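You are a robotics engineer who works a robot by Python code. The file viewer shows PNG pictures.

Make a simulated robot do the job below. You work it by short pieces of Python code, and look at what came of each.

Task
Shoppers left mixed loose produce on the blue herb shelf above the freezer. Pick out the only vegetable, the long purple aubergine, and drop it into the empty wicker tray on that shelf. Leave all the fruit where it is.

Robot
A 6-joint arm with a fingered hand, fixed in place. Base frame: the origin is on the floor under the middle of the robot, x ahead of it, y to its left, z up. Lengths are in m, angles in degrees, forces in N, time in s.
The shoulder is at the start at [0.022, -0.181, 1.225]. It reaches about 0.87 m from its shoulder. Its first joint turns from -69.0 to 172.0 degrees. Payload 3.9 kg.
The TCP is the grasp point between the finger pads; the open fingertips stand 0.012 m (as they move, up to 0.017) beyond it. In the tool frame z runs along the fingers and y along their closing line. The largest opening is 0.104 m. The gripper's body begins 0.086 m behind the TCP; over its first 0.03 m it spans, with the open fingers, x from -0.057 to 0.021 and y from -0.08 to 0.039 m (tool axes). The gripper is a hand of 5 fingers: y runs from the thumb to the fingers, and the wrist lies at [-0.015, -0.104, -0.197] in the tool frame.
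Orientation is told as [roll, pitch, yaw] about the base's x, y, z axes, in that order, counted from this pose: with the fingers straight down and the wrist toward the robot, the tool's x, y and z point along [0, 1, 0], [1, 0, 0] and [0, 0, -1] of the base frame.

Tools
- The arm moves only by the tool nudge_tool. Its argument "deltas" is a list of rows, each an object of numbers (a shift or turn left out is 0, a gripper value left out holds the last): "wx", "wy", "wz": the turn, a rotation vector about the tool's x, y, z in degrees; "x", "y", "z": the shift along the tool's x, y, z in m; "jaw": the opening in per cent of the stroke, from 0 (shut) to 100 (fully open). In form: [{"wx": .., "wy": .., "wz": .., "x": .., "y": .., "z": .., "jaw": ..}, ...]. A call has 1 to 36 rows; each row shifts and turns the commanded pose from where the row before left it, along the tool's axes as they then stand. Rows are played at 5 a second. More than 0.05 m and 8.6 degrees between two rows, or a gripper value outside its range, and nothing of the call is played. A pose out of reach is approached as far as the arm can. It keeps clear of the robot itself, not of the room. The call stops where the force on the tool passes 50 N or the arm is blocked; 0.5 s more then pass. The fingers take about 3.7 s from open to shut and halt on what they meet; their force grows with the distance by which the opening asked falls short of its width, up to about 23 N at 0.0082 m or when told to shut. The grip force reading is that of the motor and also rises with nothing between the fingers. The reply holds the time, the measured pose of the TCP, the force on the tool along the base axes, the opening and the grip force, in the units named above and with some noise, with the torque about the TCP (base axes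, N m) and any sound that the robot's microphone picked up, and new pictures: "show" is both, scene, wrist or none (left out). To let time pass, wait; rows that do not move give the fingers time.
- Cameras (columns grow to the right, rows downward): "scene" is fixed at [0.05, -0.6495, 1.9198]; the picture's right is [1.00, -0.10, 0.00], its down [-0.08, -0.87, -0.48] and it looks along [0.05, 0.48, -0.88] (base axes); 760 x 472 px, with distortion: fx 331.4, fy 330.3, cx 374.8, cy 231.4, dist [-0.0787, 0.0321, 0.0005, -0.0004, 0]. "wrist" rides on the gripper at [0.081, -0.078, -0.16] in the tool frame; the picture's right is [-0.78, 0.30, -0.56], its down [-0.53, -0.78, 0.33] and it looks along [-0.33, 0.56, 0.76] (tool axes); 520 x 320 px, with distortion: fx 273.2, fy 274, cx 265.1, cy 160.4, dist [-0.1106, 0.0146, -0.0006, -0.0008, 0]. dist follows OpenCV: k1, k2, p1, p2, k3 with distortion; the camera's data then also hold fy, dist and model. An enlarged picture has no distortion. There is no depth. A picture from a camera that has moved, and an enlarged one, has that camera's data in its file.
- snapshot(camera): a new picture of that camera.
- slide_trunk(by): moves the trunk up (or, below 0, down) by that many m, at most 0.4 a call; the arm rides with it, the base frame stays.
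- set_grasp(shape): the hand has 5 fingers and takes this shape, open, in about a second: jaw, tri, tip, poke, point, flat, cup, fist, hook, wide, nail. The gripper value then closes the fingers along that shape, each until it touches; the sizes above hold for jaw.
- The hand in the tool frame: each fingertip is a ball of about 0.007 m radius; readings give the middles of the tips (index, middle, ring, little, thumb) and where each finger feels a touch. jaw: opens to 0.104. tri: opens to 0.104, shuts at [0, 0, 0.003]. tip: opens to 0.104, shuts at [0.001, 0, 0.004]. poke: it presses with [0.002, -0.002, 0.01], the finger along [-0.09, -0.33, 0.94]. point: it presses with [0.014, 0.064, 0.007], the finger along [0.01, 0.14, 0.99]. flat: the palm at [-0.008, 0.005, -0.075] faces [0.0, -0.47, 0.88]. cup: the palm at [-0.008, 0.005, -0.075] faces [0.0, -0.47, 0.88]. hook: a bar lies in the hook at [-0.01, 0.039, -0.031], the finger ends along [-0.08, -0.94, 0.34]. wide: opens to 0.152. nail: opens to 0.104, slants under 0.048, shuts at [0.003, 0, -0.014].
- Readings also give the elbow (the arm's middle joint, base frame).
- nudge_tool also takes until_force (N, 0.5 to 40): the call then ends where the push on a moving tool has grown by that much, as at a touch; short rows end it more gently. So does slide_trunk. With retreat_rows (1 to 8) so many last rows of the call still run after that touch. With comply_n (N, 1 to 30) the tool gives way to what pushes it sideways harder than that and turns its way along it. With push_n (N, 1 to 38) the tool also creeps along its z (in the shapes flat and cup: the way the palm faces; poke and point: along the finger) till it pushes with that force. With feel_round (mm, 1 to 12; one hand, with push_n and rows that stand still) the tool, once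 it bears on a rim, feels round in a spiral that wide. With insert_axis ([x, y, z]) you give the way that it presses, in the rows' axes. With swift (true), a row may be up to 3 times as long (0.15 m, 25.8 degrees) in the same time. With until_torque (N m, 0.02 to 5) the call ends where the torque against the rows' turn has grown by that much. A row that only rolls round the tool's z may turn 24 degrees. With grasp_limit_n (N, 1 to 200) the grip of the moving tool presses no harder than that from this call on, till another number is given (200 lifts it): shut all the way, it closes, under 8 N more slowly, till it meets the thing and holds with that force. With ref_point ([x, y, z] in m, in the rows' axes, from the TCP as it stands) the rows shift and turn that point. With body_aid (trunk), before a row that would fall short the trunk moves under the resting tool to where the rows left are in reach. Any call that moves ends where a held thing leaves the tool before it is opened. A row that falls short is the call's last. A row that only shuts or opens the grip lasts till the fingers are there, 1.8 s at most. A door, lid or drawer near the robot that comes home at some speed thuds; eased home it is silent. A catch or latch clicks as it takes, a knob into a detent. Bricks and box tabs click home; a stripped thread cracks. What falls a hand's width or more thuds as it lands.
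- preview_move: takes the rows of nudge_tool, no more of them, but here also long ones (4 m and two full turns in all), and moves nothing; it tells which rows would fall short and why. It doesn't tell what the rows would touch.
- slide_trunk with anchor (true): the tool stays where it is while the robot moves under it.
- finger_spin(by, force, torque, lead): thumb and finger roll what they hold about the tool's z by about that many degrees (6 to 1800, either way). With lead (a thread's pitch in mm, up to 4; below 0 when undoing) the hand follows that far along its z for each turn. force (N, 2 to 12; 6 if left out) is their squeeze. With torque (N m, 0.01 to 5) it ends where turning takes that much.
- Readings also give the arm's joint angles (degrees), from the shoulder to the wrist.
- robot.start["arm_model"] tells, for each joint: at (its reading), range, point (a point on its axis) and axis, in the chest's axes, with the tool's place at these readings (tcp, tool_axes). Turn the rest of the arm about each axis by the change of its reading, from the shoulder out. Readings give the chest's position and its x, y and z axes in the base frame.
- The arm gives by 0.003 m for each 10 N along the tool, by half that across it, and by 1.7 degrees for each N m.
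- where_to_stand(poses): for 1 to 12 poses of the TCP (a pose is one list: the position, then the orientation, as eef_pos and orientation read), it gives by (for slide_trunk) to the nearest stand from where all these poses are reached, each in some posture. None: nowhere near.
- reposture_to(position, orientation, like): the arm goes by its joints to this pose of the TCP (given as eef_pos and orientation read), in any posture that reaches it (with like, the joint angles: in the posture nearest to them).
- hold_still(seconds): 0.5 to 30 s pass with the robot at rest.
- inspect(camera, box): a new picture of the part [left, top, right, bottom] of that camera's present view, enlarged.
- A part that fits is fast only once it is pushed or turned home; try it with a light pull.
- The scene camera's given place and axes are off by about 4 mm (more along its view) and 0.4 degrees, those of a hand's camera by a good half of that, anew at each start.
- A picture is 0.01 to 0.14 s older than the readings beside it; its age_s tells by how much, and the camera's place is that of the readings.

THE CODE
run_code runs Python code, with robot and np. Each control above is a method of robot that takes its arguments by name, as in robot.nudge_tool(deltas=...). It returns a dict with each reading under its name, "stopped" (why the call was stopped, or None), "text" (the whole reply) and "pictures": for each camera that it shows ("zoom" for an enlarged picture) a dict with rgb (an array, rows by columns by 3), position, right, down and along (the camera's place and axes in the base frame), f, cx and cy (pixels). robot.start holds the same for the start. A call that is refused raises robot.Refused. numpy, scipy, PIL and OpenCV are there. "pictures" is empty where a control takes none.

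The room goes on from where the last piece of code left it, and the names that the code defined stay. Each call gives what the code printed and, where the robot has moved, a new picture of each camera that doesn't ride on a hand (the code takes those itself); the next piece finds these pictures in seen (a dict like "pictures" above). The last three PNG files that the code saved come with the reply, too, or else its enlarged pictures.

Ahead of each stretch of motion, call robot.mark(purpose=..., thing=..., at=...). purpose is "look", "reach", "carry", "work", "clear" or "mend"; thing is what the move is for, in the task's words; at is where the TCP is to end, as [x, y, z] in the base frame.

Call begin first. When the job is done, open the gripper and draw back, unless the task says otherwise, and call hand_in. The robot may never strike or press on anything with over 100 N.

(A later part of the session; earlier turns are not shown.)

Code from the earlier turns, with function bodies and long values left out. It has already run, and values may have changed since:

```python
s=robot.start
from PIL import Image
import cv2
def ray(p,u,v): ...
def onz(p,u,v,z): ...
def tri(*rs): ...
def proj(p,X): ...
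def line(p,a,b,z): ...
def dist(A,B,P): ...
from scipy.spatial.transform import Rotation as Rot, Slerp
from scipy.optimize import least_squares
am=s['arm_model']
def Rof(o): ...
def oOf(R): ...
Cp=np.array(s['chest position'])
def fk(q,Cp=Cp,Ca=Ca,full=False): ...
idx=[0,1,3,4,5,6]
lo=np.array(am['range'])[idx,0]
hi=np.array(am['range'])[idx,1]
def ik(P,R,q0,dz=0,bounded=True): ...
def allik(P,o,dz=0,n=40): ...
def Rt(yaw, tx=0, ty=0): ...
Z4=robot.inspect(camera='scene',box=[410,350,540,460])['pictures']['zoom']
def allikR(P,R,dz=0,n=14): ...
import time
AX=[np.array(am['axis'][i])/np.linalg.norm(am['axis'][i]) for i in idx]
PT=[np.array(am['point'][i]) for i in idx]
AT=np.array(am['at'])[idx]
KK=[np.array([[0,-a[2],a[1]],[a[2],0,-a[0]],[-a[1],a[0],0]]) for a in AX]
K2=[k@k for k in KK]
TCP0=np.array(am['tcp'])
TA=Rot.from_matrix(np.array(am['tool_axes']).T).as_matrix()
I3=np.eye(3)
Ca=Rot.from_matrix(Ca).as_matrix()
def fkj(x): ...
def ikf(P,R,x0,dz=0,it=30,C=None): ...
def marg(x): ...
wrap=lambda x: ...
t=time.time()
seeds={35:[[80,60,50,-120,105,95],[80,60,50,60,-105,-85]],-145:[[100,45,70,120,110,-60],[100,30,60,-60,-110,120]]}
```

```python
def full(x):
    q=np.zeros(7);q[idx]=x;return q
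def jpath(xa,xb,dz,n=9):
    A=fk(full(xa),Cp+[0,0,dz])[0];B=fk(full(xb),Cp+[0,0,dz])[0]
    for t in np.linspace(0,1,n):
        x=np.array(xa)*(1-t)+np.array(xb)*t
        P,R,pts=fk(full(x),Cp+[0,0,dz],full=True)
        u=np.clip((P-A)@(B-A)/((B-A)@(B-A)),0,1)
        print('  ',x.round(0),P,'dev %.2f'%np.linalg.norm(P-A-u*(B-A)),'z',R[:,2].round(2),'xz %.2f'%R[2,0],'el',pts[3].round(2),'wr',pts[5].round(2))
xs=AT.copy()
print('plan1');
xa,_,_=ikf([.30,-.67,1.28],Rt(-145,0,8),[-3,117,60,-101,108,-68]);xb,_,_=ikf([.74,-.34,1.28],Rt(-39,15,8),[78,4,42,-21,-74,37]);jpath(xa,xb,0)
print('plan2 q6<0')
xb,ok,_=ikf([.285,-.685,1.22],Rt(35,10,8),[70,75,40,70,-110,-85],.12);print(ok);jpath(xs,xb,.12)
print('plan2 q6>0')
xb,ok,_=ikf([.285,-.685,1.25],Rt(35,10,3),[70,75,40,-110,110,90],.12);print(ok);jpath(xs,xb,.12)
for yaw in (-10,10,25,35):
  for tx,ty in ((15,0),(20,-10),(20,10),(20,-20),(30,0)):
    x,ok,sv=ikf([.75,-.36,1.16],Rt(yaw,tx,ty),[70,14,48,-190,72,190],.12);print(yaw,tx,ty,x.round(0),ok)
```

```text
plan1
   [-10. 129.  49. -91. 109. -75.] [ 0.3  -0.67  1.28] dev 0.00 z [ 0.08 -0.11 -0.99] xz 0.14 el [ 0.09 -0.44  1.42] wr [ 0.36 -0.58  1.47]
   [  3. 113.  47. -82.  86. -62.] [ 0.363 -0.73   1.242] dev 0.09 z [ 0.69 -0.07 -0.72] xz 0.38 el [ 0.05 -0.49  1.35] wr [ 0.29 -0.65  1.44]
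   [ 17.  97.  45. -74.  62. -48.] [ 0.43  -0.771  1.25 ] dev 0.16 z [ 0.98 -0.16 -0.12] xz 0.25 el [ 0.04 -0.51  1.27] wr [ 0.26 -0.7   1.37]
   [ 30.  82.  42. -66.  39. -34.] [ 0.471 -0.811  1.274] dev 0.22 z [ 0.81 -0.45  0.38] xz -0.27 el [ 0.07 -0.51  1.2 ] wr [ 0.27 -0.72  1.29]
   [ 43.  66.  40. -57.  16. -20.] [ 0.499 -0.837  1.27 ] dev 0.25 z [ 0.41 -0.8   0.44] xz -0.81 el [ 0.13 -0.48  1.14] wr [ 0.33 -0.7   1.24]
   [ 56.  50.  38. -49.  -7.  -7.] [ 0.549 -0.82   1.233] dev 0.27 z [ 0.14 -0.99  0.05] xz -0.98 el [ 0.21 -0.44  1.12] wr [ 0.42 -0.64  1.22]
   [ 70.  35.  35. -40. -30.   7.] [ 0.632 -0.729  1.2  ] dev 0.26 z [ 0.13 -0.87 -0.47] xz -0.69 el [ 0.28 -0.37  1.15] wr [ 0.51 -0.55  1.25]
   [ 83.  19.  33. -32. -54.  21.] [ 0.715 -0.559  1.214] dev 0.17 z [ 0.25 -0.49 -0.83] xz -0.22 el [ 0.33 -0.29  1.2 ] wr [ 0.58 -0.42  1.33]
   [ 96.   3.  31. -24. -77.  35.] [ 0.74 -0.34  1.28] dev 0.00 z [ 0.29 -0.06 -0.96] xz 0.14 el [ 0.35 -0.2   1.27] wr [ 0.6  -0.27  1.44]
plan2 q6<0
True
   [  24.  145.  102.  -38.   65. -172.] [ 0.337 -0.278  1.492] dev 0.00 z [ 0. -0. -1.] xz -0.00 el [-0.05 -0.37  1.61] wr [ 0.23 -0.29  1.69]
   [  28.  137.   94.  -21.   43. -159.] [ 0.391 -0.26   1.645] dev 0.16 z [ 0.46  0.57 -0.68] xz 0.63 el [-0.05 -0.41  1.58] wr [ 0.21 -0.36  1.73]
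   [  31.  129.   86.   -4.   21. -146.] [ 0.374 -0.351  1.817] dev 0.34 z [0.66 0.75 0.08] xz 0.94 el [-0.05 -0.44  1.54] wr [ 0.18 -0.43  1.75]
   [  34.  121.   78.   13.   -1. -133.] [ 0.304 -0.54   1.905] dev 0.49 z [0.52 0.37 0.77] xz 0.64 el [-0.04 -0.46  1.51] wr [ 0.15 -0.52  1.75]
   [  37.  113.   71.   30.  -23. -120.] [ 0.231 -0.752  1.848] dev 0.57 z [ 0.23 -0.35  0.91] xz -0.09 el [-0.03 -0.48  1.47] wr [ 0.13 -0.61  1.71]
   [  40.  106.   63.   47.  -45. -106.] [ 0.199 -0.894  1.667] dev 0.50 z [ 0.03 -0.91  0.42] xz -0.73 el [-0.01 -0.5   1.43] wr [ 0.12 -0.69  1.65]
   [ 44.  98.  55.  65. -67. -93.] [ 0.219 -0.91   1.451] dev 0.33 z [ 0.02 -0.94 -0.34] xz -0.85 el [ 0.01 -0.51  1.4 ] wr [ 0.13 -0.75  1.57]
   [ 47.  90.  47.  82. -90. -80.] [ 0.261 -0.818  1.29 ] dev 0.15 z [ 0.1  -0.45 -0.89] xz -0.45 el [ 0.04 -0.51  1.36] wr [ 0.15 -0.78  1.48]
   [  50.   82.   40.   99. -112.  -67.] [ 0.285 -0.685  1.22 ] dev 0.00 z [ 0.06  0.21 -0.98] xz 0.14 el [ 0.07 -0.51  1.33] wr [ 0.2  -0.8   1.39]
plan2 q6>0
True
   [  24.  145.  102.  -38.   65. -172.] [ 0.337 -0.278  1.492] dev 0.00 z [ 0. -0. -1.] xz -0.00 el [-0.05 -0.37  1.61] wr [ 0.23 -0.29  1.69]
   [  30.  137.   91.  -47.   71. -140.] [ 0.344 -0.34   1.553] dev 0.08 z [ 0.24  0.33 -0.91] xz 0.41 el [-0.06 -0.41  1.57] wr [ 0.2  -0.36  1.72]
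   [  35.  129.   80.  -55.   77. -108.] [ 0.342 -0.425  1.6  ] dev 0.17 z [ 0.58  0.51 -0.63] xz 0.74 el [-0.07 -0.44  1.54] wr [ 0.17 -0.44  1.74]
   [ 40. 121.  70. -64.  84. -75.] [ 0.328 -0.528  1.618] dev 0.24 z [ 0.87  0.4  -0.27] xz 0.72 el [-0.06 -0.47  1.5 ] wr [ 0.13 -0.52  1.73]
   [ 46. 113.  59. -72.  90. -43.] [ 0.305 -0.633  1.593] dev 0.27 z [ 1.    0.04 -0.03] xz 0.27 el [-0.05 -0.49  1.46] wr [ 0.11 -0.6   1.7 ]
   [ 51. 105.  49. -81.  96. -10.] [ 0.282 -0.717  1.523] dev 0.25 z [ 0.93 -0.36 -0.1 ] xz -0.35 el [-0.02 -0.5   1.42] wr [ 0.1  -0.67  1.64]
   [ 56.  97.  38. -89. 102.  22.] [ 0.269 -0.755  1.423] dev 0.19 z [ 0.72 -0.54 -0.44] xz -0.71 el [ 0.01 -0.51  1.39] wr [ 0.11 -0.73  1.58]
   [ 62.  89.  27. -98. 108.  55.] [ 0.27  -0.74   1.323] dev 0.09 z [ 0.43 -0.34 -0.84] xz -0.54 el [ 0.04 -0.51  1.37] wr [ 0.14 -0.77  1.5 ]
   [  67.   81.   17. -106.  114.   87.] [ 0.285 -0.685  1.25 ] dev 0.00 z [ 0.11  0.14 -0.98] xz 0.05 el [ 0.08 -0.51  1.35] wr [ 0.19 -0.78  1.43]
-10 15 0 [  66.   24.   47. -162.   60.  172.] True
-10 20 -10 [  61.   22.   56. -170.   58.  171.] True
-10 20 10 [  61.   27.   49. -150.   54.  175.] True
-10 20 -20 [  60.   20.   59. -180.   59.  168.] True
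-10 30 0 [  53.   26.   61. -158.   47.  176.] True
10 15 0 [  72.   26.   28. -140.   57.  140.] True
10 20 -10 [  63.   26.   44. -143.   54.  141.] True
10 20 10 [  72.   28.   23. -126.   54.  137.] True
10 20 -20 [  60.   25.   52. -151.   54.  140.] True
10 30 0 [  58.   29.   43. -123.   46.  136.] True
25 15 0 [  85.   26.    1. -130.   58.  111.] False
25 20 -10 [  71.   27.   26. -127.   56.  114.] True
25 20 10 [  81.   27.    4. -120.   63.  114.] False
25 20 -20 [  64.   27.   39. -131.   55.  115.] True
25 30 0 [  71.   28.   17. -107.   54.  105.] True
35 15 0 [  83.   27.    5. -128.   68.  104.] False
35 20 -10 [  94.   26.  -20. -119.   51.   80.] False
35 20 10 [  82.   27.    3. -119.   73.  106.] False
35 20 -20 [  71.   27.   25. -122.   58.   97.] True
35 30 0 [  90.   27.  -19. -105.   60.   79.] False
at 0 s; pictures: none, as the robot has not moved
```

```python
for dz in (0,0.06,0.12):
 for yaw in (-39,-30,-22):
  for tx,ty in ((5,20),(5,28),(15,15),(15,22),(15,28),(22,20)):
    x,ok,sv=ikf([.75,-.345,1.16],Rt(yaw,tx,ty),[70,25,48,-160,60,-170],dz)
    x2,ok2,sv=ikf([.74,-.355,1.27],Rt(yaw,tx,ty),x,dz);print(dz,yaw,tx,ty,x.round(0),ok,x2.round(0),ok2,round(marg(x)),round(marg(x2)))
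for dz in (0,.12):
    xa,_,_=ikf([.285,-.685,1.30],Rt(-145,0,18),[-3,117,60,-101,108,-68],dz);xb,_,_=ikf([.74,-.355,1.28],Rt(-26,15,24),[70,25,48,-160,60,-170],dz);print();jpath(xa,xb,dz)
```

```text
51. -180.   80. -150.] True -14 -16
0 -39 15 28 [  70.   23.   61. -173.   72. -142.] True [  84.   23.   54. -175.   79. -146.] True -9 -11
0 -39 22 20 [  68.   20.   66. -184.   73. -144.] True [  82.   20.   60. -185.   79. -149.] True -20 -21
0 -30 5 20 [  83.   23.   37. -167.   74. -162.] True [ 111.   22.    4. -176.   67. -166.] False -3 -12
0 -30 5 28 [  80.   25.   40. -159.   71. -160.] True [  99.   25.   24. -165.   74. -163.] True 5 -1
0 -30 15 15 [  75.   22.   54. -174.   74. -159.] True [  90.   21.   44. -177.   79. -163.] True -10 -13
0 -30 15 22 [  72.   24.   55. -168.   71. -155.] True [  88.   23.   47. -171.   77. -159.] True -4 -7
0 -30 15 28 [  70.   25.   56. -162.   69. -152.] True [  86.   25.   49. -165.   76. -155.] True 2 -1
0 -30 22 20 [  68.   23.   64. -173.   69. -153.] True [  82.   23.   57. -174.   76. -157.] True -9 -10
0 -22 5 20 [  87.   24.   29. -161.   70. -172.] True [  97.   24.   30. -165.   81. -173.] False 0 -1
0 -22 5 28 [  84.   26.   30. -152.   69. -171.] True [ 117.   25.  -12. -163.   58. -179.] False 1 -14
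0 -22 15 15 [  75.   24.   50. -165.   71. -168.] True [  92.   23.   40. -169.   76. -171.] True -1 -5
0 -22 15 22 [  74.   25.   50. -159.   69. -165.] True [  90.   25.   41. -163.   75. -168.] True 5 1
0 -22 15 28 [  72.   27.   50. -153.   66. -163.] True [  88.   27.   41. -157.   73. -165.] True 9 7
0 -22 22 20 [  68.   25.   60. -162.   66. -162.] True [  83.   25.   53. -165.   74. -165.] True 2 -1
0.06 -39 5 20 [  74.   22.   47. -173.   73. -150.] True [  88.   22.   40. -176.   80. -153.] True -9 -12
0.06 -39 5 28 [  70.   24.   50. -165.   70. -147.] True [  83.   25.   45. -168.   78. -150.] True -1 -4
0.06 -39 15 15 [  67.   19.   59. -183.   72. -148.] True [  80.   20.   55. -184.   80. -152.] True -19 -20
0.06 -39 15 22 [  65.   22.   61. -177.   70. -144.] True [  77.   22.   58. -178.   79. -148.] True -13 -14
0.06 -39 15 28 [  62.   23.   63. -172.   67. -140.] True [  75.   24.   60. -172.   77. -144.] True -8 -8
0.06 -39 22 20 [  61.   20.   67. -184.   68. -141.] True [  73.   21.   66. -183.   77. -147.] True -20 -19
0.06 -30 5 20 [  75.   23.   41. -165.   70. -161.] True [  90.   24.   34. -169.   77. -163.] True -1 -5
0.06 -30 5 28 [  72.   26.   43. -156.   67. -159.] True [  86.   26.   38. -160.   75. -160.] True 8 4
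0.06 -30 15 15 [  67.   22.   57. -173.   69. -157.] True [  80.   22.   53. -174.   78. -161.] True -9 -10
0.06 -30 15 22 [  65.   24.   57. -166.   66. -154.] True [  78.   25.   54. -168.   76. -157.] True -2 -4
0.06 -30 15 28 [  63.   26.   58. -160.   63. -152.] True [  76.   26.   55. -162.   73. -154.] True 4 2
0.06 -30 22 20 [  61.   23.   65. -172.   64. -151.] True [  73.   24.   63. -172.   74. -154.] True -8 -8
0.06 -22 5 20 [  78.   25.   34. -158.   68. -172.] True [  94.   25.   25. -163.   73. -174.] True 0 -2
0.06 -22 5 28 [  76.   26.   34. -149.   65. -172.] True [  91.   27.   26. -154.   72. -172.] True 0 0
0.06 -22 15 15 [  68.   24.   53. -164.   66. -167.] True [  81.   24.   49. -166.   75. -169.] True 0 -2
0.06 -22 15 22 [  66.   26.   52. -157.   64. -165.] True [  79.   26.   49. -159.   73. -166.] True 7 5
0.06 -22 15 28 [  65.   27.   51. -150.   61. -163.] True [  78.   28.   49. -154.   71. -163.] True 9 9
0.06 -22 22 20 [  61.   26.   61. -161.   60. -161.] True [  74.   26.   59. -162.   71. -163.] True 3 2
0.12 -39 5 20 [  67.   22.   47. -172.   68. -149.] True [  78.   23.   47. -173.   78. -152.] True -8 -9
0.12 -39 5 28 [  64.   24.   50. -163.   64. -147.] True [  74.   26.   51. -165.   75. -148.] True 1 -1
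0.12 -39 15 15 [  61.   19.   59. -183.   67. -146.] True [  72.   21.   60. -182.   78. -150.] True -19 -18
0.12 -39 15 22 [  59.   21.   61. -177.   64. -142.] True [  69.   23.   62. -176.   75. -146.] True -13 -12
0.12 -39 15 28 [  57.   23.   62. -171.   61. -139.] True [  67.   25.   64. -171.   73. -142.] True -7 -7
0.12 -39 22 20 [  55.   20.   67. -185.   62. -139.] True [  65.   22.   69. -182.   73. -144.] True -21 -18
0.12 -30 5 20 [  69.   24.   42. -163.   65. -161.] True [  80.   25.   42. -165.   75. -162.] True 1 -1
0.12 -30 5 28 [  66.   26.   43. -154.   61. -160.] True [  77.   27.   44. -156.   73. -159.] True 10 8
0.12 -30 15 15 [  61.   22.   56. -172.   63. -156.] True [  72.   23.   58. -172.   74. -159.] True -8 -8
0.12 -30 15 22 [  59.   24.   57. -165.   60. -153.] True [  70.   26.   58. -165.   72. -155.] True -1 -1
0.12 -30 15 28 [  58.   26.   57. -159.   57. -152.] True [  68.   27.   59. -160.   69. -152.] True 5 4
0.12 -30 22 20 [  55.   23.   64. -172.   57. -149.] True [  65.   25.   66. -170.   69. -152.] True -8 -6
0.12 -22 5 20 [  71.   25.   35. -155.   62. -173.] True [  82.   26.   35. -159.   73. -172.] True -1 0
0.12 -22 5 28 [  70.   26.   33. -146.   59. -174.] True [  80.   28.   35. -150.   71. -171.] True -2 1
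0.12 -22 15 15 [  62.   24.   52. -162.   60. -167.] True [  72.   25.   54. -163.   72. -168.] True 2 1
0.12 -22 15 22 [  61.   26.   51. -155.   57. -165.] True [  71.   27.   53. -157.   69. -165.] True 7 7
0.12 -22 15 28 [  59.   27.   50. -148.   54. -165.] True [  70.   29.   53. -151.   67. -163.] True 7 9
0.12 -22 22 20 [  55.   25.   60. -160.   53. -161.] True [  66.   27.   62. -160.   66. -161.] True 4 4

   [   2.  126.   58. -101.  107.  -69.] [ 0.285 -0.685  1.3  ] dev 0.00 z [ 0.18 -0.25 -0.95] xz 0.31 el [ 0.05 -0.45  1.42] wr [ 0.33 -0.56  1.48]
   [  13.  113.   57. -109.  103.  -80.] [ 0.272 -0.726  1.244] dev 0.07 z [ 0.28 -0.1  -0.96] xz 0.26 el [ 0.03 -0.49  1.36] wr [ 0.28 -0.63  1.44]
   [  24.  100.   55. -117.   99.  -92.] [ 0.29  -0.745  1.179] dev 0.13 z [ 0.35  0.05 -0.94] xz 0.24 el [ 0.03 -0.51  1.29] wr [ 0.27 -0.66  1.39]
   [  35.   88.   53. -125.   95. -104.] [ 0.34  -0.737  1.12 ] dev 0.19 z [ 0.39  0.19 -0.9 ] xz 0.26 el [ 0.05 -0.51  1.23] wr [ 0.29 -0.68  1.33]
   [  46.   75.   51. -133.   91. -115.] [ 0.417 -0.704  1.082] dev 0.23 z [ 0.39  0.31 -0.87] xz 0.33 el [ 0.1  -0.5   1.18] wr [ 0.34 -0.66  1.29]
   [  57.   62.   49. -141.   88. -127.] [ 0.511 -0.646  1.075] dev 0.24 z [ 0.38  0.38 -0.85] xz 0.41 el [ 0.16 -0.47  1.16] wr [ 0.41 -0.62  1.27]
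   [  68.   50.   47. -149.   84. -139.] [ 0.606 -0.566  1.108] dev 0.20 z [ 0.35  0.39 -0.85] xz 0.48 el [ 0.23 -0.43  1.16] wr [ 0.48 -0.56  1.29]
   [  79.   37.   45. -158.   80. -151.] [ 0.687 -0.468  1.178] dev 0.12 z [ 0.35  0.35 -0.87] xz 0.50 el [ 0.28 -0.38  1.19] wr [ 0.54 -0.47  1.34]
   [  90.   24.   43. -166.   76. -162.] [ 0.74  -0.355  1.28 ] dev 0.00 z [ 0.4   0.24 -0.88] xz 0.41 el [ 0.32 -0.32  1.24] wr [ 0.57 -0.36  1.42]

   [  14.  106.   75. -120.  113.  -59.] [ 0.285 -0.685  1.3  ] dev 0.00 z [ 0.18 -0.25 -0.95] xz 0.31 el [ 0.03 -0.5   1.44] wr [ 0.33 -0.56  1.48]
   [  21.   96.   72. -125.  108.  -71.] [ 0.319 -0.69   1.255] dev 0.05 z [ 0.27 -0.09 -0.96] xz 0.25 el [ 0.04 -0.51  1.39] wr [ 0.33 -0.59  1.45]
   [  28.   86.   70. -130.  102.  -84.] [ 0.365 -0.681  1.216] dev 0.09 z [ 0.33  0.06 -0.94] xz 0.25 el [ 0.06 -0.51  1.34] wr [ 0.34 -0.6   1.42]
   [  35.   76.   68. -135.   97.  -96.] [ 0.422 -0.659  1.186] dev 0.12 z [ 0.36  0.18 -0.92] xz 0.28 el [ 0.09 -0.5   1.29] wr [ 0.36 -0.59  1.39]
   [  43.   66.   65. -140.   92. -109.] [ 0.487 -0.623  1.17 ] dev 0.14 z [ 0.36  0.27 -0.89] xz 0.35 el [ 0.13 -0.48  1.26] wr [ 0.4  -0.57  1.37]
   [  50.   56.   63. -145.   86. -121.] [ 0.556 -0.573  1.17 ] dev 0.14 z [ 0.35  0.32 -0.88] xz 0.42 el [ 0.18 -0.46  1.24] wr [ 0.45 -0.54  1.36]
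   [  57.   47.   60. -150.   81. -134.] [ 0.625 -0.512  1.189] dev 0.11 z [ 0.35  0.33 -0.88] xz 0.47 el [ 0.22 -0.42  1.24] wr [ 0.49 -0.49  1.37]
   [  64.   37.   58. -155.   76. -147.] [ 0.688 -0.438  1.225] dev 0.07 z [ 0.36  0.3  -0.88] xz 0.47 el [ 0.27 -0.38  1.24] wr [ 0.53 -0.43  1.39]
   [  71.   27.   56. -159.   70. -159.] [ 0.74  -0.355  1.28 ] dev 0.00 z [ 0.4   0.24 -0.88] xz 0.41 el [ 0.31 -0.33  1.26] wr [ 0.57 -0.36  1.42]
at 0 s; pictures: none, as the robot has not moved
```

```python
up=[(428,66),(482,122),(541,124),(588,161),(680,212),(790,288),(880,368),(960,455),(1040,565),(1090,655),(1115,725),(1117,805),(1100,835),(1070,851)]
lw=[(402,90),(450,152),(450,215),(522,285),(590,385),(660,485),(740,585),(820,678),(900,758),(985,827),(1065,851)]
def outline(z):
    U=np.array([onz(Z4,(a+.5)/2-.5,(b+.5)/2-.5,z) for a,b in up]);L=np.array([onz(Z4,(a+.5)/2-.5,(b+.5)/2-.5,z) for a,b in lw]);return U,L
U,L=outline(1.148)
a=np.array([np.cos(np.radians(-55)),np.sin(np.radians(-55)),0]);n=np.array([-a[1],a[0],0]);O=(U[0]+L[0])/2
ss=np.arange(0.0,0.226,0.01)
u=np.interp(ss,(U-O)@a,(U-O)@n);l=np.interp(ss,(L-O)@a,(L-O)@n)
for q in zip(ss,(u+l)/2,(u-l)*0.975): print(np.array(q))
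wt=(u-l)**2;sc=(ss*wt).sum()/wt.sum();print('com',sc,O+a*sc+n*np.interp(sc,ss,(u+l)/2),'len',((U-O)@a).max(),'vol l',wt.sum()*.01*np.pi/4*1000*.95)
for yaw in (-148,-143):
  for tx in (0,5,10):
    for ty in (15,20):
        x,ok,sv=ikf([.283,-.68,1.143],Rt(yaw,tx,ty),[10,105,72,-118,110,-59]);x2,ok2,_=ikf([.283,-.68,1.24],Rt(yaw,tx,ty),x)
        print(yaw,tx,ty,x.round(0),ok,round(sv,3),x2.round(0))
```

```text
[ 0.   -0.    0.01]
[ 0.01  -0.     0.011]
[ 0.02  -0.     0.013]
[ 0.03  -0.     0.033]
[0.04  0.001 0.035]
[0.05  0.003 0.037]
[0.06  0.005 0.041]
[0.07  0.006 0.046]
[0.08  0.007 0.05 ]
[0.09  0.007 0.054]
[0.1   0.008 0.058]
[0.11  0.008 0.06 ]
[0.12  0.009 0.062]
[0.13  0.009 0.063]
[0.14  0.009 0.064]
[0.15  0.009 0.064]
[0.16  0.008 0.063]
[0.17  0.008 0.061]
[0.18  0.008 0.059]
[0.19  0.007 0.056]
[0.2   0.007 0.051]
[0.21  0.006 0.045]
[0.22  0.006 0.032]
com 0.13208248980553167 [ 0.274 -0.667  1.148] len 0.23013999302622246 vol l 0.44183315006887064
-148 0 15 [  11.  103.   74. -119.  113.  -55.] True 0.073 [   2.  120.   64. -103.  110.  -62.]
-148 0 20 [   4.  109.   77. -111.  108.  -44.] False 0 [   8.  117.   70. -109.  110.  -57.]
-148 5 15 [  -0.  110.   72. -112.  110.  -52.] True 0.133 [  -2.  122.   63. -103.  110.  -61.]
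-148 5 20 [   8.  104.   78. -123.  114.  -49.] True 0.072 [   2.  120.   69. -108.  110.  -56.]
-148 10 15 [  -8.  114.   71. -109.  109.  -49.] True 0.173 [  -7.  124.   63. -104.  111.  -60.]
-148 10 20 [  -3.  111.   76. -115.  110.  -45.] True 0.139 [  -3.  122.   68. -108.  111.  -54.]
-143 0 15 [  13.  102.   76. -121.  113.  -59.] False 0 [   7.  118.   67. -107.  109.  -65.]
-143 0 20 [  12.  104.   81. -118.  111.  -50.] False 0 [  13.  114.   73. -113.  111.  -61.]
-143 5 15 [   9.  104.   77. -122.  113.  -57.] True 0.074 [   2.  120.   67. -107.  109.  -64.]
-143 5 20 [   1.  110.   78. -113.  107.  -47.] False 0 [   8.  117.   73. -113.  110.  -59.]
-143 10 15 [  -1.  110.   75. -116.  110.  -53.] True 0.132 [  -2.  122.   67. -107.  110.  -62.]
-143 10 20 [   7.  104.   81. -126.  114.  -51.] True 0.069 [   2.  120.   72. -112.  111.  -58.]
at 0 s; pictures: none, as the robot has not moved
```

```python
def rows_from(P0,R0_,poses,jaws=None):
    rows=[];P=np.array(P0);R=R0_
    for i,(Pn,Rn) in enumerate(poses):
        d=R.T@(Pn-P);w=np.degrees(Rot.from_matrix(R.T@Rn).as_rotvec())
        r=dict(x=float(d[0]),y=float(d[1]),z=float(d[2]),wx=float(w[0]),wy=float(w[1]),wz=float(w[2]))
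        if jaws is not None and jaws[i] is not None: r['jaw']=float(jaws[i])
        rows.append(r);P,R=Pn,Rn
    return rows
def mx(rows): return max(np.linalg.norm([r['x'],r['y'],r['z']]) for r in rows),max(np.linalg.norm([r['wx'],r['wy'],r['wz']]) for r in rows)
def ease(n,ramp=4):
    v=np.minimum(np.minimum(np.arange(1,n+1),np.arange(n,0,-1))/ramp,1.0);return np.cumsum(v)/v.sum()
G=np.array([.277,-.671,1.143]);RG=Rt(-146,6,14)
PRE=G-0.105*RG[:,2]
P0=np.array(s['eef_pos']);Rs=Rof(s['orientation'])
poses=[]
for t in ease(23):
    P=P0+(PRE-P0)*t;P[2]=P0[2]+(PRE[2]-P0[2])*t**1.3
    poses.append((P,Rt(-146*t,6*t,14*t)))
x=AT.copy()
for P,R in poses:
    x,ok,sv=ikf(P,R,x);print(P,x.round(0),ok,round(sv,2))
rows=rows_from(P0,Rs,poses);print(mx(rows))
print(robot.preview_move(deltas=rows)['text'])
```

```text
[ 0.337 -0.287  1.37 ] [  25.  143.  101.  -40.   66. -171.] True 0.37
[ 0.335 -0.296  1.369] [  25.  143.  101.  -43.   67. -167.] True 0.37
[ 0.333 -0.309  1.366] [  26.  142.  101.  -47.   69. -161.] True 0.37
[ 0.329 -0.327  1.362] [  28.  140.  102.  -52.   71. -153.] True 0.36
[ 0.326 -0.345  1.357] [  29.  139.  102.  -57.   74. -146.] True 0.36
[ 0.323 -0.363  1.352] [  29.  137.  102.  -62.   77. -138.] True 0.35
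[ 0.32  -0.382  1.347] [  30.  136.  102.  -67.   80. -132.] True 0.34
[ 0.316 -0.4    1.341] [  30.  134.  102.  -72.   83. -125.] True 0.33
[ 0.313 -0.418  1.335] [  31.  133.  102.  -76.   86. -119.] True 0.32
[ 0.31  -0.436  1.329] [  31.  131.  102.  -80.   90. -112.] True 0.31
[ 0.306 -0.454  1.323] [  30.  130.  102.  -84.   93. -107.] True 0.29
[ 0.303 -0.472  1.316] [  30.  128.  101.  -88.   97. -101.] True 0.28
[ 0.3   -0.49   1.309] [ 29. 127. 100. -92. 101. -96.] True 0.27
[ 0.297 -0.508  1.302] [ 28. 125.  99. -95. 104. -91.] True 0.25
[ 0.293 -0.526  1.295] [ 26. 124.  98. -98. 107. -86.] True 0.24
[ 0.29  -0.544  1.287] [  24.  122.   96. -101.  110.  -81.] True 0.23
[ 0.287 -0.562  1.28 ] [  22.  121.   93. -103.  112.  -76.] True 0.23
[ 0.283 -0.581  1.272] [  19.  120.   90. -105.  114.  -72.] True 0.22
[ 0.28  -0.599  1.264] [  16.  120.   86. -106.  116.  -68.] True 0.22
[ 0.277 -0.617  1.256] [  12.  120.   82. -107.  116.  -64.] True 0.23
[ 0.274 -0.63   1.25 ] [   9.  120.   78. -106.  116.  -61.] True 0.23
[ 0.273 -0.639  1.246] [   6.  120.   75. -106.  116.  -59.] True 0.23
[ 0.272 -0.644  1.244] [   5.  121.   73. -106.  116.  -58.] True 0.23
(np.float64(0.020037574069235363), np.float64(7.404369871681478))
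would fall short: row 20 (row 20: joint 5 at its end (1 is at the shoulder); short by 0.021 m and 7.0 degrees; the last pose is in reach with the trunk moved by 0.1 m; with body_aid the robot looks for a place from which the rows are in reach)
fingertips at the last pose, as now bent (base frame): [[0.228, -0.679, 1.25], [0.218, -0.666, 1.245], [0.208, -0.651, 1.245], [0.201, -0.633, 1.259], [0.322, -0.611, 1.238]]
at 0 s; pictures: scene
```

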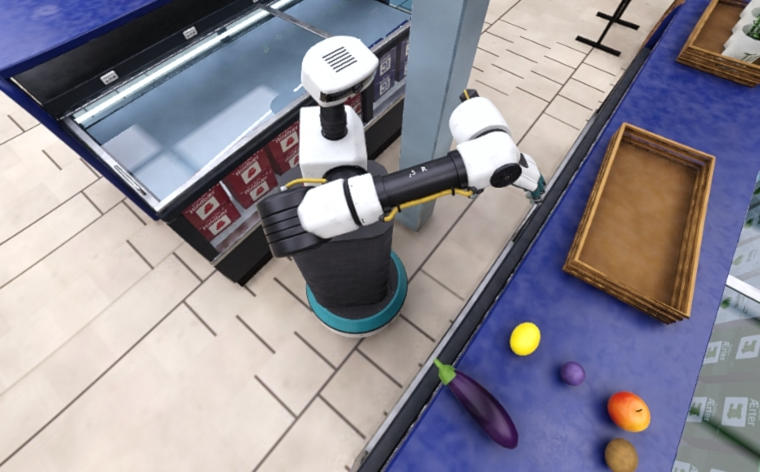

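```python
PRE=G+[0,0,0.095]
poses=[]
for t in ease(23):
    tp=1-(1-t)**1.25
    P=P0+(PRE-P0)*tp;P[2]=P0[2]+(PRE[2]-P0[2])*t**1.5
    poses.append((P,Rt(-146*t,6*t,14*t)))
reach=list(poses)
poses+= [(PRE+(G-PRE)*t,RG) for t in ease(6,2)]
x=AT.copy();M=[]
for P,R in poses:
    x,ok,sv=ikf(P,R,x);M.append(round(marg(x)))
print(M,x.round(0),sv);xa=x.copy()
rows=rows_from(P0,Rs,poses);print(mx(rows))
print(robot.preview_move(deltas=rows)['text'])
best=[]
A=fk(full(xa),Cp+[0,0,.12])[0]
for X in (.36,.40,.44,.48):
 for Y in (-.66,-.63,-.60,-.57):
  for Z in (1.28,1.31):
   for yaw in (-115,-100,-85,-70):
    for tx,ty in ((10,15),(18,15),(18,22),(25,18),(25,25)):
        xb,ok,sv=ikf([X,Y,Z],Rt(yaw,tx,ty),[55,70,70,-145,105,-95],.12)
        if ok and xb[1]<90 and marg(xb)>3 and sv>.09:
            zs=min((Cp+[0,0,.12]+Ca@fkj(xa+(xb-xa)*t)[0])[2] for t in np.linspace(0,1,9))
            best.append((round(zs,3),X,Y,Z,yaw,tx,ty,xb.round(0),round(sv,2)))
best.sort(key=lambda b:-b[0]);print(len(best))
for b in best[:25]:print(b)
```

```text
[1, 5, 7, 9, 11, 14, 16, 18, 20, 21, 18, 15, 12, 9, 7, 5, 4, 3, 3, 3, 3, 3, 3, 3, 2, 2, 2, 1, 1] [   5.  107.   76. -117.  114.  -54.] 0.100604458905189
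(np.float64(0.02417082890696101), np.float64(7.404369871681478))
every row is in reach
fingertips at the last pose, as now bent (base frame): [[0.233, -0.707, 1.149], [0.223, -0.694, 1.144], [0.213, -0.679, 1.143], [0.206, -0.661, 1.158], [0.327, -0.639, 1.136]]
73
(np.float64(1.256), 0.4, -0.66, 1.31, -100, 18, 22, array([  39.,   80.,   93., -161.,  108.,  -96.]), np.float64(0.13))
(np.float64(1.256), 0.4, -0.57, 1.31, -85, 10, 15, array([  39.,   84.,  101., -141.,  110., -102.]), np.float64(0.1))
(np.float64(1.256), 0.44, -0.66, 1.31, -70, 10, 15, array([  41.,   82.,   78., -137.,   87., -127.]), np.float64(0.11))
(np.float64(1.255), 0.44, -0.63, 1.31, -70, 10, 15, array([  39.,   84.,   84., -135.,   89., -122.]), np.float64(0.1))
(np.float64(1.254), 0.4, -0.57, 1.31, -85, 25, 18, array([  32.,   85.,  111., -153.,  111.,  -92.]), np.float64(0.1))
(np.float64(1.254), 0.44, -0.66, 1.31, -85, 18, 22, array([  38.,   81.,   89., -152.,   93., -104.]), np.float64(0.13))
(np.float64(1.254), 0.44, -0.66, 1.31, -85, 25, 25, array([  31.,   85.,   94., -155.,   91.,  -93.]), np.float64(0.11))
(np.float64(1.253), 0.44, -0.6, 1.31, -70, 10, 15, array([  39.,   83.,   90., -135.,   93., -118.]), np.float64(0.1))
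(np.float64(1.252), 0.44, -0.57, 1.31, -70, 18, 15, array([  34.,   85.,  101., -141.,   95., -107.]), np.float64(0.1))
(np.float64(1.252), 0.48, -0.66, 1.31, -70, 25, 25, array([  30.,   85.,   87., -146.,   74., -103.]), np.float64(0.1))
(np.float64(1.251), 0.44, -0.63, 1.31, -85, 18, 22, array([  38.,   80.,   94., -153.,   98., -101.]), np.float64(0.14))
(np.float64(1.251), 0.44, -0.63, 1.31, -85, 25, 25, array([  32.,   82.,   99., -157.,   97.,  -93.]), np.float64(0.12))
(np.float64(1.25), 0.4, -0.66, 1.28, -100, 18, 22, array([  30.,   84.,   93., -155.,  104.,  -88.]), np.float64(0.11))
(np.float64(1.25), 0.44, -0.66, 1.31, -85, 10, 15, array([  51.,   72.,   81., -158.,  102., -122.]), np.float64(0.18))
(np.float64(1.25), 0.44, -0.57, 1.31, -70, 10, 15, array([  40.,   81.,   95., -137.,   98., -115.]), np.float64(0.12))
(np.float64(1.25), 0.48, -0.63, 1.31, -70, 25, 25, array([  30.,   85.,   93., -147.,   79., -100.]), np.float64(0.11))
(np.float64(1.249), 0.48, -0.66, 1.31, -70, 18, 22, array([  40.,   79.,   82., -145.,   80., -118.]), np.float64(0.15))
(np.float64(1.248), 0.4, -0.66, 1.28, -100, 10, 15, array([  41.,   77.,   87., -158.,  109., -104.]), np.float64(0.15))
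(np.float64(1.248), 0.44, -0.66, 1.28, -85, 18, 22, array([  28.,   86.,   89., -147.,   88.,  -96.]), np.float64(0.1))
(np.float64(1.247), 0.44, -0.63, 1.31, -85, 10, 15, array([  50.,   71.,   87., -158.,  106., -119.]), np.float64(0.18))
(np.float64(1.247), 0.44, -0.6, 1.31, -85, 18, 22, array([  39.,   77.,  100., -155.,  104., -101.]), np.float64(0.15))
(np.float64(1.247), 0.48, -0.63, 1.31, -70, 18, 22, array([  39.,   79.,   87., -145.,   84., -114.]), np.float64(0.15))
(np.float64(1.246), 0.4, -0.63, 1.28, -100, 18, 22, array([  31.,   82.,   99., -157.,  110.,  -87.]), np.float64(0.12))
(np.float64(1.246), 0.44, -0.6, 1.31, -85, 25, 25, array([  35.,   79.,  104., -160.,  103.,  -94.]), np.float64(0.14))
(np.float64(1.246), 0.48, -0.66, 1.31, -70, 10, 15, array([  56.,   69.,   73., -153.,   91., -136.]), np.float64(0.21))
at 0 s; pictures: scene
```

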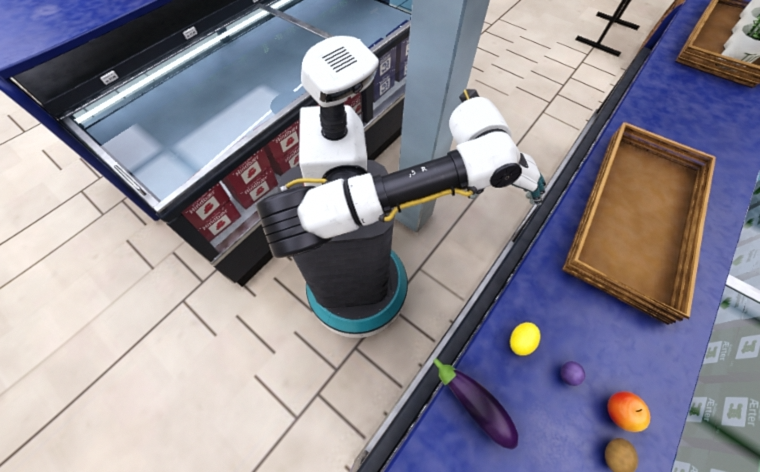

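```python
C0=np.array([.573,-.377,0]);uu=np.array([.626,.78,0]);vv=np.array([.78,-.626,0])
for (u_,v_) in ((.20,.10),(.20,.115),(.22,.11)):
    T=C0+u_*uu+v_*vv;out=[]
    for yaw in range(-30,-9,3):
      for tx in (8,12,16,20):
        for ty in (16,20,24):
            x,ok,sv=ikf(T+[0,0,1.16],Rt(yaw,tx,ty),[66,25,45,-160,60,-165],.12)
            x2,ok2,sv=ikf(T+[0,0,1.26],Rt(yaw,tx,ty),x,.12)
            if ok and ok2: out.append((round(min(marg(x),marg(x2)),1),yaw,tx,ty,x.round(0)))
    out.sort(key=lambda b:-b[0]);print(T)
    for o in out[:10]:print('  ',o)
```

```text
[ 0.776 -0.284  0.   ]
   (np.float64(4.6), -18, 16, 24, array([  64.,   20.,   46., -156.,   53., -167.]))
   (np.float64(3.2), -21, 8, 24, array([  71.,   19.,   35., -157.,   57., -168.]))
   (np.float64(3.2), -18, 20, 24, array([  60.,   20.,   51., -158.,   51., -164.]))
   (np.float64(3.0), -15, 20, 24, array([  61.,   20.,   49., -154.,   50., -169.]))
   (np.float64(2.6), -15, 20, 20, array([  61.,   19.,   50., -158.,   52., -169.]))
   (np.float64(2.5), -18, 12, 24, array([  67.,   20.,   40., -155.,   55., -170.]))
   (np.float64(2.3), -21, 12, 24, array([  66.,   19.,   43., -159.,   56., -165.]))
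   (np.float64(1.4), -18, 12, 20, array([  68.,   19.,   40., -159.,   57., -170.]))
   (np.float64(1.0), -21, 16, 24, array([  63.,   19.,   49., -160.,   54., -162.]))
   (np.float64(0.7), -18, 16, 20, array([  64.,   19.,   47., -161.,   55., -167.]))
[ 0.788 -0.293  0.   ]
   (np.float64(3.8), -18, 20, 24, array([  64.,   20.,   44., -157.,   48., -167.]))
   (np.float64(2.5), -21, 12, 24, array([  71.,   19.,   34., -158.,   52., -168.]))
   (np.float64(2.1), -18, 16, 24, array([  67.,   20.,   38., -155.,   50., -170.]))
   (np.float64(1.3), -21, 16, 24, array([  66.,   19.,   41., -160.,   51., -164.]))
   (np.float64(1.0), -18, 16, 20, array([  68.,   19.,   39., -160.,   51., -170.]))
   (np.float64(0.1), -18, 20, 20, array([  64.,   19.,   45., -161.,   49., -167.]))
   (np.float64(0.0), -24, 8, 24, array([  75.,   19.,   27., -160.,   53., -166.]))
   (np.float64(-0.0), -21, 8, 24, array([  77.,   19.,   23., -156.,   51., -172.]))
   (np.float64(-0.2), -21, 20, 24, array([  63.,   19.,   47., -162.,   49., -161.]))
   (np.float64(-0.5), -15, 20, 20, array([  65.,   19.,   42., -157.,   48., -173.]))
[ 0.797 -0.274  0.   ]
   (np.float64(2.8), -18, 16, 24, array([  69.,   18.,   36., -158.,   48., -169.]))
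   (np.float64(1.4), -18, 20, 24, array([  65.,   17.,   42., -160.,   47., -166.]))
   (np.float64(0.7), -15, 20, 20, array([  67.,   17.,   40., -159.,   47., -171.]))
   (np.float64(0.7), -15, 20, 24, array([  66.,   18.,   39., -155.,   46., -171.]))
   (np.float64(0.3), -21, 12, 24, array([  73.,   17.,   31., -160.,   50., -167.]))
   (np.float64(-0.5), -18, 12, 24, array([  74.,   18.,   27., -156.,   49., -173.]))
   (np.float64(-0.6), -18, 12, 20, array([  75.,   17.,   27., -161.,   50., -172.]))
   (np.float64(-1.0), -21, 16, 24, array([  68.,   17.,   39., -162.,   49., -163.]))
   (np.float64(-1.3), -18, 16, 20, array([  70.,   17.,   36., -162.,   50., -169.]))
   (np.float64(-1.9), -15, 16, 16, array([  71.,   16.,   34., -163.,   50., -174.]))
at 0 s; pictures: none, as the robot has not moved
```

```python
robot.mark(purpose='reach',thing='aubergine',at=G.tolist())
r=robot.nudge_tool(deltas=rows_from(P0,Rs,reach),show='wrist')
print(r['text']);cmd=reach[-1]
W1=robot.snapshot(camera='wrist')['pictures']['wrist']
Image.fromarray(W1['rgb']).resize((1560,960),Image.LANCZOS).save('w1.png')
print(cmd[0],oOf(cmd[1]))
```

```text
time: 5.8
eef_pos: [0.2768, -0.6691, 1.2404]
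orientation: [14.0, -5.7, -147.5]
force: [0.0, 0.0, 0.4]
ft_torque: [0.0, -0.03, -0.02]
gripper_width: 0.1036
grip_force: 0.1
shape: jaw
fingertips: [[0.0054, 0.058, 0.0035], [-0.0107, 0.0588, 0.0033], [-0.0284, 0.0594, 0.0001], [-0.0436, 0.0568, -0.0183], [-0.0002, -0.0592, 0.0017]]
joint angles: [1.8, 121.0, 0.0, 68.6, -105.7, 113.3, -60.5]
elbow: [0.0515, -0.4633, 1.3945]
joints allow a turn about the tool's z of: [20.0, -20.0]
trunk travel left (down, up): [-0.33, 0.128]
chest position: [-0.0173, -0.0053, 1.2253]
chest axes: [[0.999, 0.0002, -0.0445], [0.0, 1.0, 0.0043], [0.0445, -0.0043, 0.999]]
[ 0.277 -0.671  1.238] [  14.074   -5.821 -147.457]
at 6 s; pictures: scene, w1.png
```

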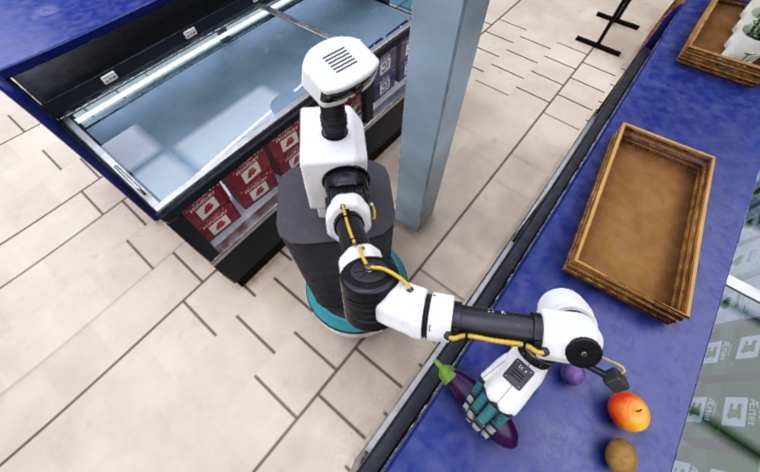

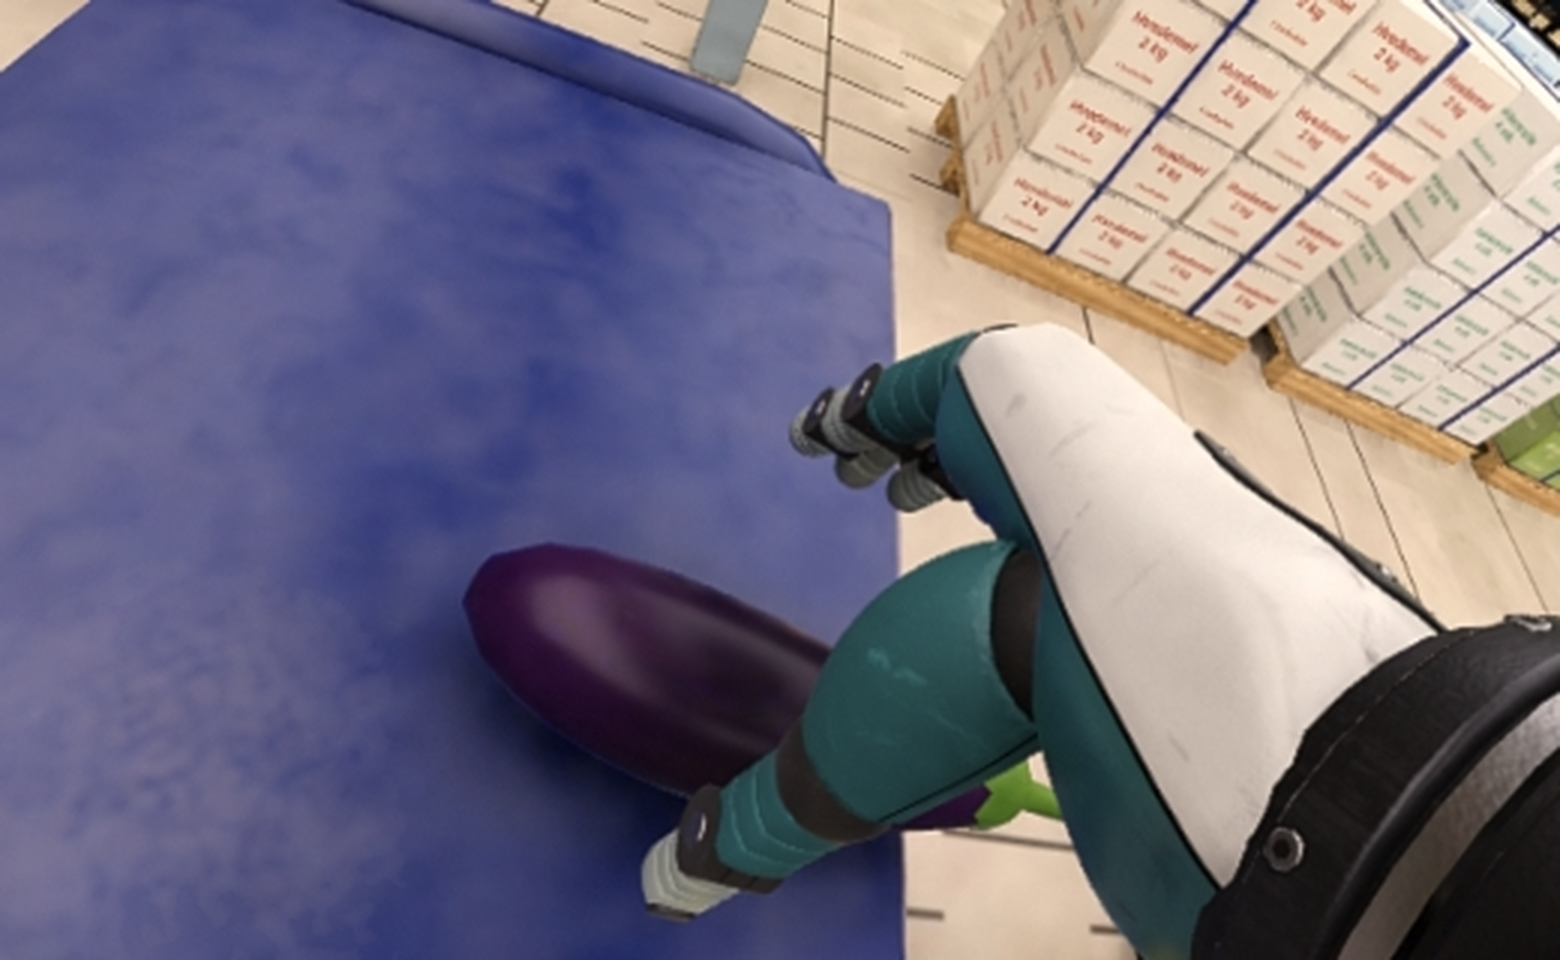

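```python
w3=lambda a,b:((a+.5)/3-.5,(b+.5)/3-.5)
z2=lambda a,b:((a+.5)/2-.5,(b+.5)/2-.5)
print('stem base',tri(ray(Z4,*z2(466,137)),ray(W1,*w3(1028,794))))
wo=[(552,544),(620,554),(690,578),(760,612),(828,648),(500,680),(550,726),(610,765),(685,797),(900,831),(970,828)]
rs=[ray(W1,*w3(*q)) for q in wo]
sf=np.arange(0.035,0.215,0.002)
uf=np.interp(sf,(U-O)@a,(U-O)@n);lf=np.interp(sf,(L-O)@a,(L-O)@n)
cen=O+np.outer(sf,a)+np.outer((uf+lf)/2,n);rad=(uf-lf)/2*.975
cam=np.array(Z4['position'])
def model(p):
    z=p[0]+p[1]*(sf-.135);k=(z-cam[2])/(1.148-cam[2])
    return cam+(cen-cam)*k[:,None],rad*k*p[2]
def resid(p):
    c,rr=model(p);return [np.min(np.linalg.norm(np.cross(c-o,d),axis=1)-rr) for o,d in rs]
f=least_squares(resid,[1.148,0,1]);print(f.x,np.array(f.fun)*1000)
c,rr=model(f.x)
for i in range(0,len(sf),10):print(round(sf[i],3),c[i],round(rr[i],4),round(c[i,2]-rr[i],4))
for z in (1.10,1.11,1.12,1.13):
    A,B=line(Z4,z2(690,0),z2(95,940),z);C,D=line(W1,w3(891,230),w3(906,940),z);print(z,dist(A,B,C),dist(A,B,D))
Z5=robot.inspect(camera='scene',box=[420,350,560,460])['pictures']['zoom']
im=cv2.resize(Z5['rgb'],None,fx=2,fy=2,interpolation=cv2.INTER_CUBIC)
Pm=np.array(r['eef_pos']);Rm=Rof(r['orientation'])
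for q in proj(Z5,Pm+np.array(r['fingertips'])@Rm.T): cv2.circle(im,(int(q[0]*2+.5),int(q[1]*2+.5)),int(2*Z5['f']*.007/.6),(255,255,0),1)
Image.fromarray(im).save('z5.png')
im=cv2.resize(W1['rgb'],None,fx=3,fy=3,interpolation=cv2.INTER_CUBIC)
for q in proj(W1,np.vstack([Pm+np.array(r['fingertips'])@Rm.T,c[::10]])): cv2.circle(im,(int(q[0]*3+1),int(q[1]*3+1)),5,(255,255,0),2)
Image.fromarray(im).save('w1.png')
```

```text
stem base (array([ 0.198, -0.582,  1.172]), [5.114928526487259e-05, 5.11492852648581e-05])
[1.174 0.027 0.927] [-2.056  0.483  1.051  0.318 -0.421 -2.347  0.056  1.181  1.536 -0.381 -0.472]
0.035 [ 0.207 -0.594  1.172] 0.0157 1.156
0.055 [ 0.221 -0.608  1.172] 0.0173 1.1549
0.075 [ 0.234 -0.623  1.173] 0.0216 1.1511
0.095 [ 0.246 -0.638  1.173] 0.025 1.1483
0.115 [ 0.257 -0.653  1.174] 0.0273 1.1465
0.135 [ 0.268 -0.669  1.174] 0.0285 1.1459
0.155 [ 0.279 -0.685  1.175] 0.0285 1.1464
0.175 [ 0.289 -0.701  1.175] 0.027 1.1485
0.195 [ 0.299 -0.717  1.176] 0.0239 1.1521
1.1 -0.03049046357143259 -0.02803667016166172
1.11 -0.02370489063865369 -0.02133160226201171
1.12 -0.016919317705874765 -0.014626534362361847
1.13 -0.010133744773096143 -0.00792146646271204
at 6 s; pictures: z5.png, w1.png
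```

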